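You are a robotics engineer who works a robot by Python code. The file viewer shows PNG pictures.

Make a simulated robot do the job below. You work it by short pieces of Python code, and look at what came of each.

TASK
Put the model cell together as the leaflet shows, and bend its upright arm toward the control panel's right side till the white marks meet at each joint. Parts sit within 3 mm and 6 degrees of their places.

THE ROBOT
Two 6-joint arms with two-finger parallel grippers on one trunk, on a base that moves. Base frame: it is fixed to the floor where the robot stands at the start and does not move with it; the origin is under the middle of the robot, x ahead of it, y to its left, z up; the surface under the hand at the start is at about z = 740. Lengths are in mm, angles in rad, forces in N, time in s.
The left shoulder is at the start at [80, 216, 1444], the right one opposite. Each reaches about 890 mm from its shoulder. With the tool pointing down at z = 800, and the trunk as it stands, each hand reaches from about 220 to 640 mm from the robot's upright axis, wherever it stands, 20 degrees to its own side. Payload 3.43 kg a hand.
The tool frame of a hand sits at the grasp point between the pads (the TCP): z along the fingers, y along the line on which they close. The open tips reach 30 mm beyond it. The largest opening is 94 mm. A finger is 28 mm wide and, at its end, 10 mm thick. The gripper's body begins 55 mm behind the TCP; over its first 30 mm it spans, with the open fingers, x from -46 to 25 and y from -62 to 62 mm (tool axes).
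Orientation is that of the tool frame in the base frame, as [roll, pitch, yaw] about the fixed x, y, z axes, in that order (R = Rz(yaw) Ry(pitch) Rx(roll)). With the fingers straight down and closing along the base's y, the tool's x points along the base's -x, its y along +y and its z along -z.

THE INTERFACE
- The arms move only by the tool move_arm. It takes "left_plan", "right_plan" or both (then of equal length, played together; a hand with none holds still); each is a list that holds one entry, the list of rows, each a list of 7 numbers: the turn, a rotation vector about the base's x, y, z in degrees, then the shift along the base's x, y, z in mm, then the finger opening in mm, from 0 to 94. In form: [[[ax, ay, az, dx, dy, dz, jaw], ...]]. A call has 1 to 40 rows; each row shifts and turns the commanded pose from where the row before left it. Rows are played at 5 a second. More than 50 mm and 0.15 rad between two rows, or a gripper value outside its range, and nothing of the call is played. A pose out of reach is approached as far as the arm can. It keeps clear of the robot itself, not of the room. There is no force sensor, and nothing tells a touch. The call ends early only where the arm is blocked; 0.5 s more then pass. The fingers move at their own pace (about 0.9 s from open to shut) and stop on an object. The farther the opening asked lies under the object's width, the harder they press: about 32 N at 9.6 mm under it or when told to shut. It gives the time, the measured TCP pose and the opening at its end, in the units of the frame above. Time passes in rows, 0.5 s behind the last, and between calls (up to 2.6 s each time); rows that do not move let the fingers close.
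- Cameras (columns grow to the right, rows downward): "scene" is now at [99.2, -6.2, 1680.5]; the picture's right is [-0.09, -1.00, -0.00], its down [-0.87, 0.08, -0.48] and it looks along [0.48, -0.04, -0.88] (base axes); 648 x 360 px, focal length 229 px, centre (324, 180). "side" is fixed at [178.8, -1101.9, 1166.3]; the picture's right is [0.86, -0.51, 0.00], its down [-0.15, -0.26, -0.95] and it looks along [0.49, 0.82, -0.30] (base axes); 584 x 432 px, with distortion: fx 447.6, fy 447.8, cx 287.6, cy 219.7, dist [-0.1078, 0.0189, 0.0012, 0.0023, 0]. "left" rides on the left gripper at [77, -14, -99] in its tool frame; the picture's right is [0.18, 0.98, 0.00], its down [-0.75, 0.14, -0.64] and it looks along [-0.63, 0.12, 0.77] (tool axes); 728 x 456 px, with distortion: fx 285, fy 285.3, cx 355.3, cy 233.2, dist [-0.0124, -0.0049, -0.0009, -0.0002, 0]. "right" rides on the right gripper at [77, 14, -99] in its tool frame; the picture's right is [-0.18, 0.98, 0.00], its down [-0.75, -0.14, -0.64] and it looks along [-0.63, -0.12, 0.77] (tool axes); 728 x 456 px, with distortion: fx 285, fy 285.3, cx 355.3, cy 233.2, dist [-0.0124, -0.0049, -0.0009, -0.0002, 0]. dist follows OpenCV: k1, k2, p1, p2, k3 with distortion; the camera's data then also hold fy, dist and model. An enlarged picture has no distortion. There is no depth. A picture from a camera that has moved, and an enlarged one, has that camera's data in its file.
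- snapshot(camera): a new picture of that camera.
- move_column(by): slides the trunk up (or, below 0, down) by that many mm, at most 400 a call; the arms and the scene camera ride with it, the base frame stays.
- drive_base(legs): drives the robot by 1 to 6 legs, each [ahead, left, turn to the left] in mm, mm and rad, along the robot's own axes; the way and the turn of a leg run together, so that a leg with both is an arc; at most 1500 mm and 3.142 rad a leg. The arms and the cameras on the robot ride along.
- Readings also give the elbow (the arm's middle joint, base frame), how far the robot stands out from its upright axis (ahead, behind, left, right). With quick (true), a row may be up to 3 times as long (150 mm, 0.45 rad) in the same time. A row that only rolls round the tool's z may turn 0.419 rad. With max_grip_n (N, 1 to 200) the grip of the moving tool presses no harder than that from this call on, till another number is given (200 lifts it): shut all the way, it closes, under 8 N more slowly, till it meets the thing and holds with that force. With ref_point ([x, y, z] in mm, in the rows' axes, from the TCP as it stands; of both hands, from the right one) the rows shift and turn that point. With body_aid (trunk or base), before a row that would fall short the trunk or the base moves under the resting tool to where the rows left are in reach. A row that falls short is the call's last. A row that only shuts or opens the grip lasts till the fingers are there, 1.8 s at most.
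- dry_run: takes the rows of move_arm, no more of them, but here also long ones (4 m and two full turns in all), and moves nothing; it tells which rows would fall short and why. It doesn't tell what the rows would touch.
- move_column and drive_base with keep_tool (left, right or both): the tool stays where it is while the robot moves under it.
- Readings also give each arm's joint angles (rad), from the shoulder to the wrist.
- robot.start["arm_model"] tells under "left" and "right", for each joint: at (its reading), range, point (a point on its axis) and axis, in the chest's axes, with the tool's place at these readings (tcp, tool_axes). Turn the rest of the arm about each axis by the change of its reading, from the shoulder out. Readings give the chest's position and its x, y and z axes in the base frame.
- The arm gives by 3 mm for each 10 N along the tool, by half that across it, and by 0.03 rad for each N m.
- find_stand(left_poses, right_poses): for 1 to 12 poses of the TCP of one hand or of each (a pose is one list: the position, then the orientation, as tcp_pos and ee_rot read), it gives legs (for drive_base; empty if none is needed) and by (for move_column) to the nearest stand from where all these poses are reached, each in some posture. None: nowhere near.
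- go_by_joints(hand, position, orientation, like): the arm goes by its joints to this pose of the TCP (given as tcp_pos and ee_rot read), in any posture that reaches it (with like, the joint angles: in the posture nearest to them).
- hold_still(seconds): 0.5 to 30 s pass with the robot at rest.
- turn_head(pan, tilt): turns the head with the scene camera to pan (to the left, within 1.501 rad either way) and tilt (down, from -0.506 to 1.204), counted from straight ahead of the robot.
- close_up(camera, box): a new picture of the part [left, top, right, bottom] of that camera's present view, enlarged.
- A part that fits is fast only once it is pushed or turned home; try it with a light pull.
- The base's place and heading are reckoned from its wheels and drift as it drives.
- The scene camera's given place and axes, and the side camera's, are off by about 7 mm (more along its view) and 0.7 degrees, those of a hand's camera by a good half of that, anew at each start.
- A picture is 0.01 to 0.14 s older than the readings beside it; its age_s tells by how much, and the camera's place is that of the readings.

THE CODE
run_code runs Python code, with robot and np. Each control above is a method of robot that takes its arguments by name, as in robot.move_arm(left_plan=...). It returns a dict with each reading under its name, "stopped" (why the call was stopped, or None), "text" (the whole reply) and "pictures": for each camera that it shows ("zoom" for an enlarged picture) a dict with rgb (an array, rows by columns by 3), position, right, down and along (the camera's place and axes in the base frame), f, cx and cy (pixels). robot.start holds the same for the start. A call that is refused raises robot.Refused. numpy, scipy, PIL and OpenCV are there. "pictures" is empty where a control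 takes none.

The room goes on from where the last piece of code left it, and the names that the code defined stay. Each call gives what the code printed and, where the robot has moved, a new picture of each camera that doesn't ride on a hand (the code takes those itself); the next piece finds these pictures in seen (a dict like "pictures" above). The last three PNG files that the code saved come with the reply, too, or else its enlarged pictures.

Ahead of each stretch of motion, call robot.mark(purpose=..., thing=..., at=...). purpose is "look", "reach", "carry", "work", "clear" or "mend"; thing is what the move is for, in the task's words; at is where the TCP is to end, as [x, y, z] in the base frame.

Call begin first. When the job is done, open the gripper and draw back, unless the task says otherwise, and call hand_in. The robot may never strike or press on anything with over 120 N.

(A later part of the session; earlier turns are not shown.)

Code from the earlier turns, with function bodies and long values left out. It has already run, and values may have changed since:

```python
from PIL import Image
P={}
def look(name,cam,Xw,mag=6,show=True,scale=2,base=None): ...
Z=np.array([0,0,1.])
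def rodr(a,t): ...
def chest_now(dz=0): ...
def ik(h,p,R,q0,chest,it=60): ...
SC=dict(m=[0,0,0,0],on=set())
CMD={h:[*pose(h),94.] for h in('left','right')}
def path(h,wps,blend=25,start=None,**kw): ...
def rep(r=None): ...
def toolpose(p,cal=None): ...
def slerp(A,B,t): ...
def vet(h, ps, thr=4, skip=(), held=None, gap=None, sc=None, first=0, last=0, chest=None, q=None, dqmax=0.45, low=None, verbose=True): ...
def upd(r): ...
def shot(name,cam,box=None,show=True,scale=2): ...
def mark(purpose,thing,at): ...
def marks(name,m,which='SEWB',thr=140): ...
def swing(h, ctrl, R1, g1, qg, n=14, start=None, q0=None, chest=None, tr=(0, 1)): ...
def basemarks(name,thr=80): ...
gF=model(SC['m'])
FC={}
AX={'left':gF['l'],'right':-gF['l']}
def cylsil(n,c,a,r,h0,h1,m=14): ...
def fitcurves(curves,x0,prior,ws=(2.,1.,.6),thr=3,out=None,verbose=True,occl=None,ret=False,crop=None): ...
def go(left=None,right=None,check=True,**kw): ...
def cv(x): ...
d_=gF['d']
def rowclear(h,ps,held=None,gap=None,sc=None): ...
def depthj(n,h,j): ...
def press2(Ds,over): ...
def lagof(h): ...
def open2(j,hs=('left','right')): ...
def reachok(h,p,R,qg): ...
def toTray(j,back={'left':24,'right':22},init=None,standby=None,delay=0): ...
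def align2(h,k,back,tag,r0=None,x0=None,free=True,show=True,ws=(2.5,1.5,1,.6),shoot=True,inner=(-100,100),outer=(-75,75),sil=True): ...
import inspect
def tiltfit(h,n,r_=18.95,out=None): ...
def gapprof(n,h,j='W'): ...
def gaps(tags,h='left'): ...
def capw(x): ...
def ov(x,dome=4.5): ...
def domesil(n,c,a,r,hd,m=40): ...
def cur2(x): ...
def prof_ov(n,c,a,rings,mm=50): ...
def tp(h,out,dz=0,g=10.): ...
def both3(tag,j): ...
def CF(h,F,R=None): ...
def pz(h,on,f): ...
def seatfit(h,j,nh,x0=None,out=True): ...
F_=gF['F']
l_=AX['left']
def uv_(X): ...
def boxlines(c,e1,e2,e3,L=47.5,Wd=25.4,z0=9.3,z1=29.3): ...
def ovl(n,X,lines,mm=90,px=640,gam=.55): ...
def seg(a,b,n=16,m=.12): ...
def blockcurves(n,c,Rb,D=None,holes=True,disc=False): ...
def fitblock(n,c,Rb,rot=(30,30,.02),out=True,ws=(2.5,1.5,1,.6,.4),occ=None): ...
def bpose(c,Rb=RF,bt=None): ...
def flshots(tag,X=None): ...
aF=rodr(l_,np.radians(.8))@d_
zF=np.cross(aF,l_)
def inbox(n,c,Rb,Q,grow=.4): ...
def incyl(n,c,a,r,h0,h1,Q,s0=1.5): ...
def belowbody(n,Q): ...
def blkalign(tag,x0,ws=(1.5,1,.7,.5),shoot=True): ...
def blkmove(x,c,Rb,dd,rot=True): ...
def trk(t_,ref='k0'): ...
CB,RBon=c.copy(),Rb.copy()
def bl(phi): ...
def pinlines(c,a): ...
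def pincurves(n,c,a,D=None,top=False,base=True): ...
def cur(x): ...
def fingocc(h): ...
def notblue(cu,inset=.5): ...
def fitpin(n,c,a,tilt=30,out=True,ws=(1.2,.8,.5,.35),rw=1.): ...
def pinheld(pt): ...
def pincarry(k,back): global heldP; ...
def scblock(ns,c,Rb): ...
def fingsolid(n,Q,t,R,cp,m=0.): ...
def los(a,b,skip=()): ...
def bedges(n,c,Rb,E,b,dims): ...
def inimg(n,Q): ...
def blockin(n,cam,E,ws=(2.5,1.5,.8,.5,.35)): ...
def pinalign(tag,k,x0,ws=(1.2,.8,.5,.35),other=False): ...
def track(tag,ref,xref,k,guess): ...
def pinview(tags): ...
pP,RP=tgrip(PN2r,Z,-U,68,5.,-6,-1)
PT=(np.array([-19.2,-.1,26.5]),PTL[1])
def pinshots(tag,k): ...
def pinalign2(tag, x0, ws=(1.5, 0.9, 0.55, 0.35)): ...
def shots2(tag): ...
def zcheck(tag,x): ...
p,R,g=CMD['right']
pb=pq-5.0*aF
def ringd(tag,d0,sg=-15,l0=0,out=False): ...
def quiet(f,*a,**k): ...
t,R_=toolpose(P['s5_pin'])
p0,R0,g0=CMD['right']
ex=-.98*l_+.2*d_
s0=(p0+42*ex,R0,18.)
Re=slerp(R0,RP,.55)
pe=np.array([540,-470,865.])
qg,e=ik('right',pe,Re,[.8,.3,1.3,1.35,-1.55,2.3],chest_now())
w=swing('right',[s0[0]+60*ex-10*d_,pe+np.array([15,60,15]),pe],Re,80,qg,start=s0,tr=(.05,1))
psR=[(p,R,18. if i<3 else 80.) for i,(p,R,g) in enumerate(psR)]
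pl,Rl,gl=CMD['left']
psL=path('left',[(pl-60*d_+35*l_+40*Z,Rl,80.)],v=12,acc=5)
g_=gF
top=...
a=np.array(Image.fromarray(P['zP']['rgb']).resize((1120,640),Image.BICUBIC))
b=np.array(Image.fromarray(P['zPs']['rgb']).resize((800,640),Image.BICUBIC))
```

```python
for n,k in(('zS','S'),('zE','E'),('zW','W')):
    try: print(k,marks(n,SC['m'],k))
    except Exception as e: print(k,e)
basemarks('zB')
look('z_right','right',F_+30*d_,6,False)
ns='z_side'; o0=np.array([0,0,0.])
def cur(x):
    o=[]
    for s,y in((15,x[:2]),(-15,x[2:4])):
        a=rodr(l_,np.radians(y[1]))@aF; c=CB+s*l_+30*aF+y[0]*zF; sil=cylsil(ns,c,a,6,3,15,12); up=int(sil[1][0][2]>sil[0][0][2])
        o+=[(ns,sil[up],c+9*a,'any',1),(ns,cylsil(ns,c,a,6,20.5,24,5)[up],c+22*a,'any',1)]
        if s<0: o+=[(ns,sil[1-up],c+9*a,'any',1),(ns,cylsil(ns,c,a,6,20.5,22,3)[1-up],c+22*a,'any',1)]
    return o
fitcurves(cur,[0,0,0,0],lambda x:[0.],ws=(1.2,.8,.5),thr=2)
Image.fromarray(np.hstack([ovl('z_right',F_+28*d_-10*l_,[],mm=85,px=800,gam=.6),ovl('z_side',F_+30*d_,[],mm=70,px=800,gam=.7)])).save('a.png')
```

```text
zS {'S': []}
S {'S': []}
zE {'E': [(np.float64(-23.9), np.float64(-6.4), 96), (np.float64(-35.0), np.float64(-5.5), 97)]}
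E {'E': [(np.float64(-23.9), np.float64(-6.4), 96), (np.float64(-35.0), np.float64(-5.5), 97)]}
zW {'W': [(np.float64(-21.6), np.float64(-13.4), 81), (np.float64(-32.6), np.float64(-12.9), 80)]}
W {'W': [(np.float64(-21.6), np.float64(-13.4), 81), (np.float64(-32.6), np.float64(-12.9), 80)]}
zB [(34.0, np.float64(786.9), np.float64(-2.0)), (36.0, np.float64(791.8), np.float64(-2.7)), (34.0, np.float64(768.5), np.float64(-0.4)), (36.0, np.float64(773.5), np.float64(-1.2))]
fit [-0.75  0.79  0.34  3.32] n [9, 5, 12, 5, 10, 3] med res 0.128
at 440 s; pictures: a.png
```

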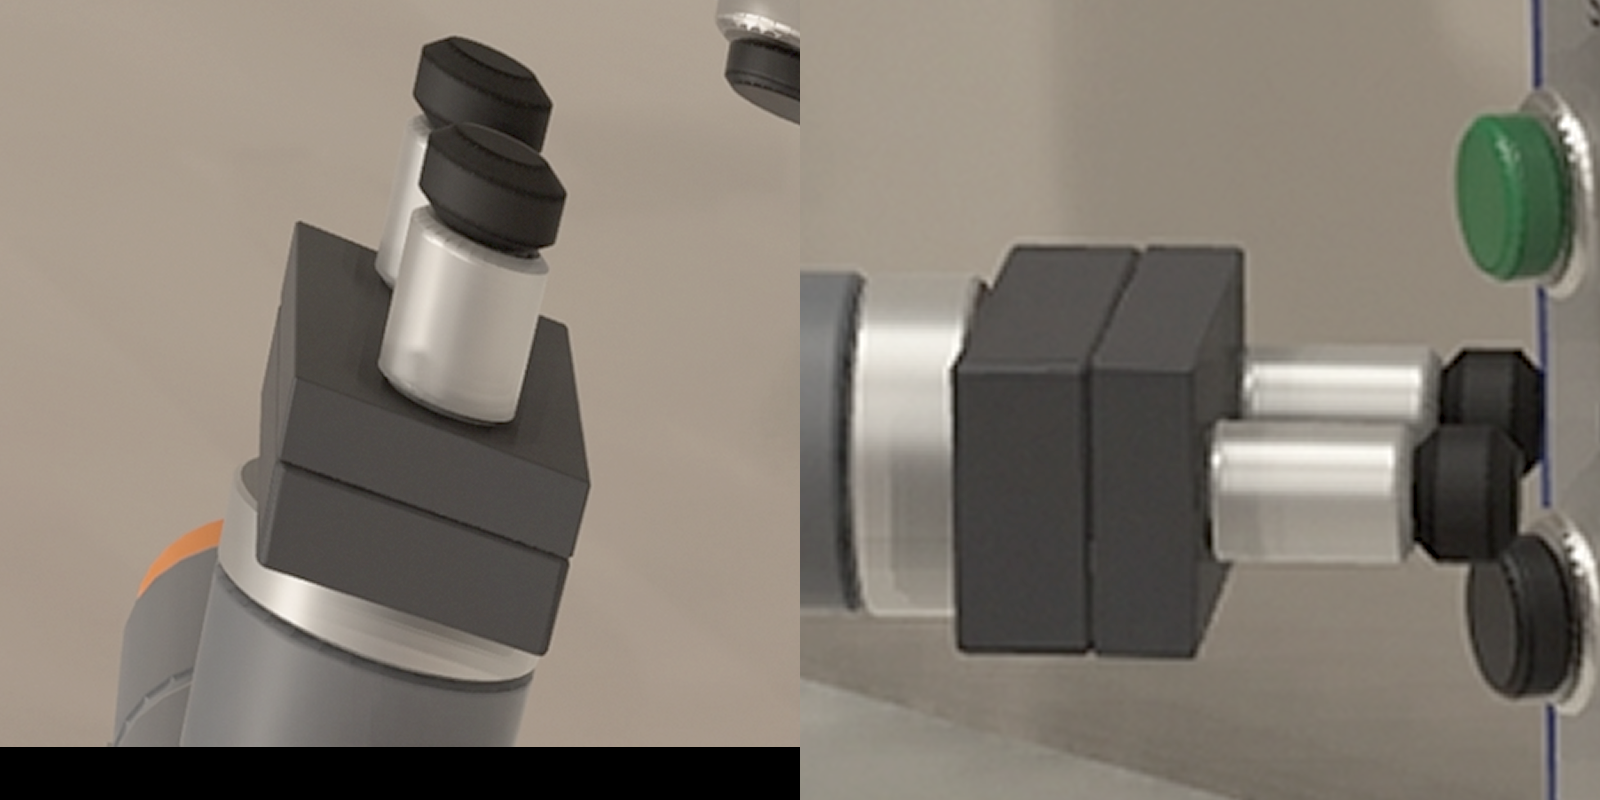

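```python
for thr in(120,100): marks('zS',SC['m'],'S',thr)
def cur(x):
    a=rodr(l_,np.radians(x[1]))@aF; c=CB-15*l_+30*aF+x[0]*zF; sil=cylsil(ns,c,a,6,5,15,14); lo=int(sil[1][0][2]<sil[0][0][2])
    return [(ns,sil[lo],c+9*a,'any',1),(ns,cylsil(ns,c,a,6,20.5,22.5,4)[lo],c+22*a,'any',1)]
fitcurves(cur,[-.7,0],lambda x:[0.],ws=(1.2,.8,.5),thr=2)
n='z_right'
for s in(15,-15):
    def cur(x):
        a=rodr(l_,np.radians(x[1]))@aF; c=CB+s*l_+30*aF+x[0]*zF; sil=cylsil(n,c,a,6,5,15,14); up=int(sil[1][0][2]>sil[0][0][2])
        return [(n,sil[up],c+9*a,'any',1),(n,cylsil(n,c,a,6,20.5,23.5,5)[up],c+22*a,'any',1)]+([(n,sil[1-up],c+9*a,'any',1)] if s<0 else [])
    fitcurves(cur,[0,0],lambda x:[0.],ws=(2.,1.2,.8,.5),thr=2,out=[n] if s<0 else None)
```

```text
zS {'S': [(np.float64(-23.8), np.float64(-51.6), 85), (np.float64(-34.8), np.float64(-49.9), 84)]}
zS {'S': [(np.float64(-23.8), np.float64(-51.6), 88), (np.float64(-34.8), np.float64(-49.9), 90)]}
fit [-0.95 -0.24] n [14, 4] med res 0.019
fit [-2.46 -6.9 ] n [9, 5] med res 0.13
fit [0.46 0.56] n [14, 5, 14] med res 0.026
at 440 s; pictures: f_z_right.png
```

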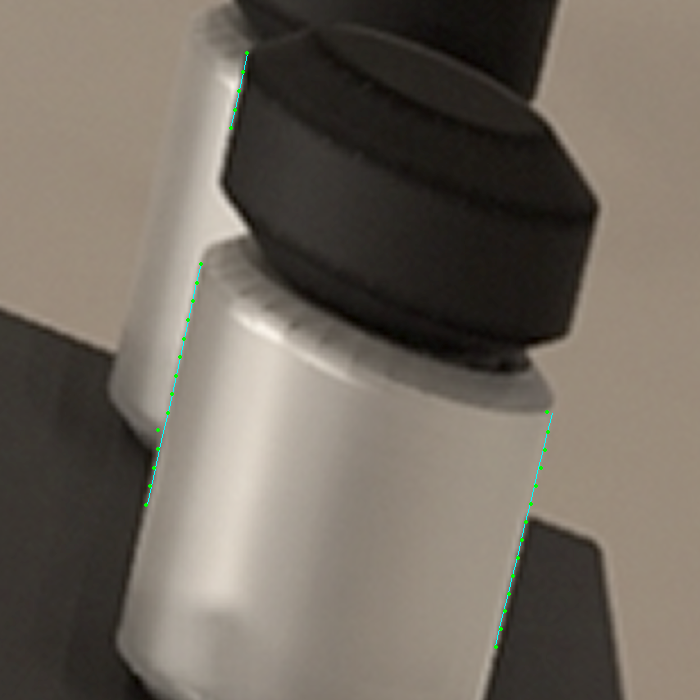

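Request:
hand_in()

```text
Handed in.
```

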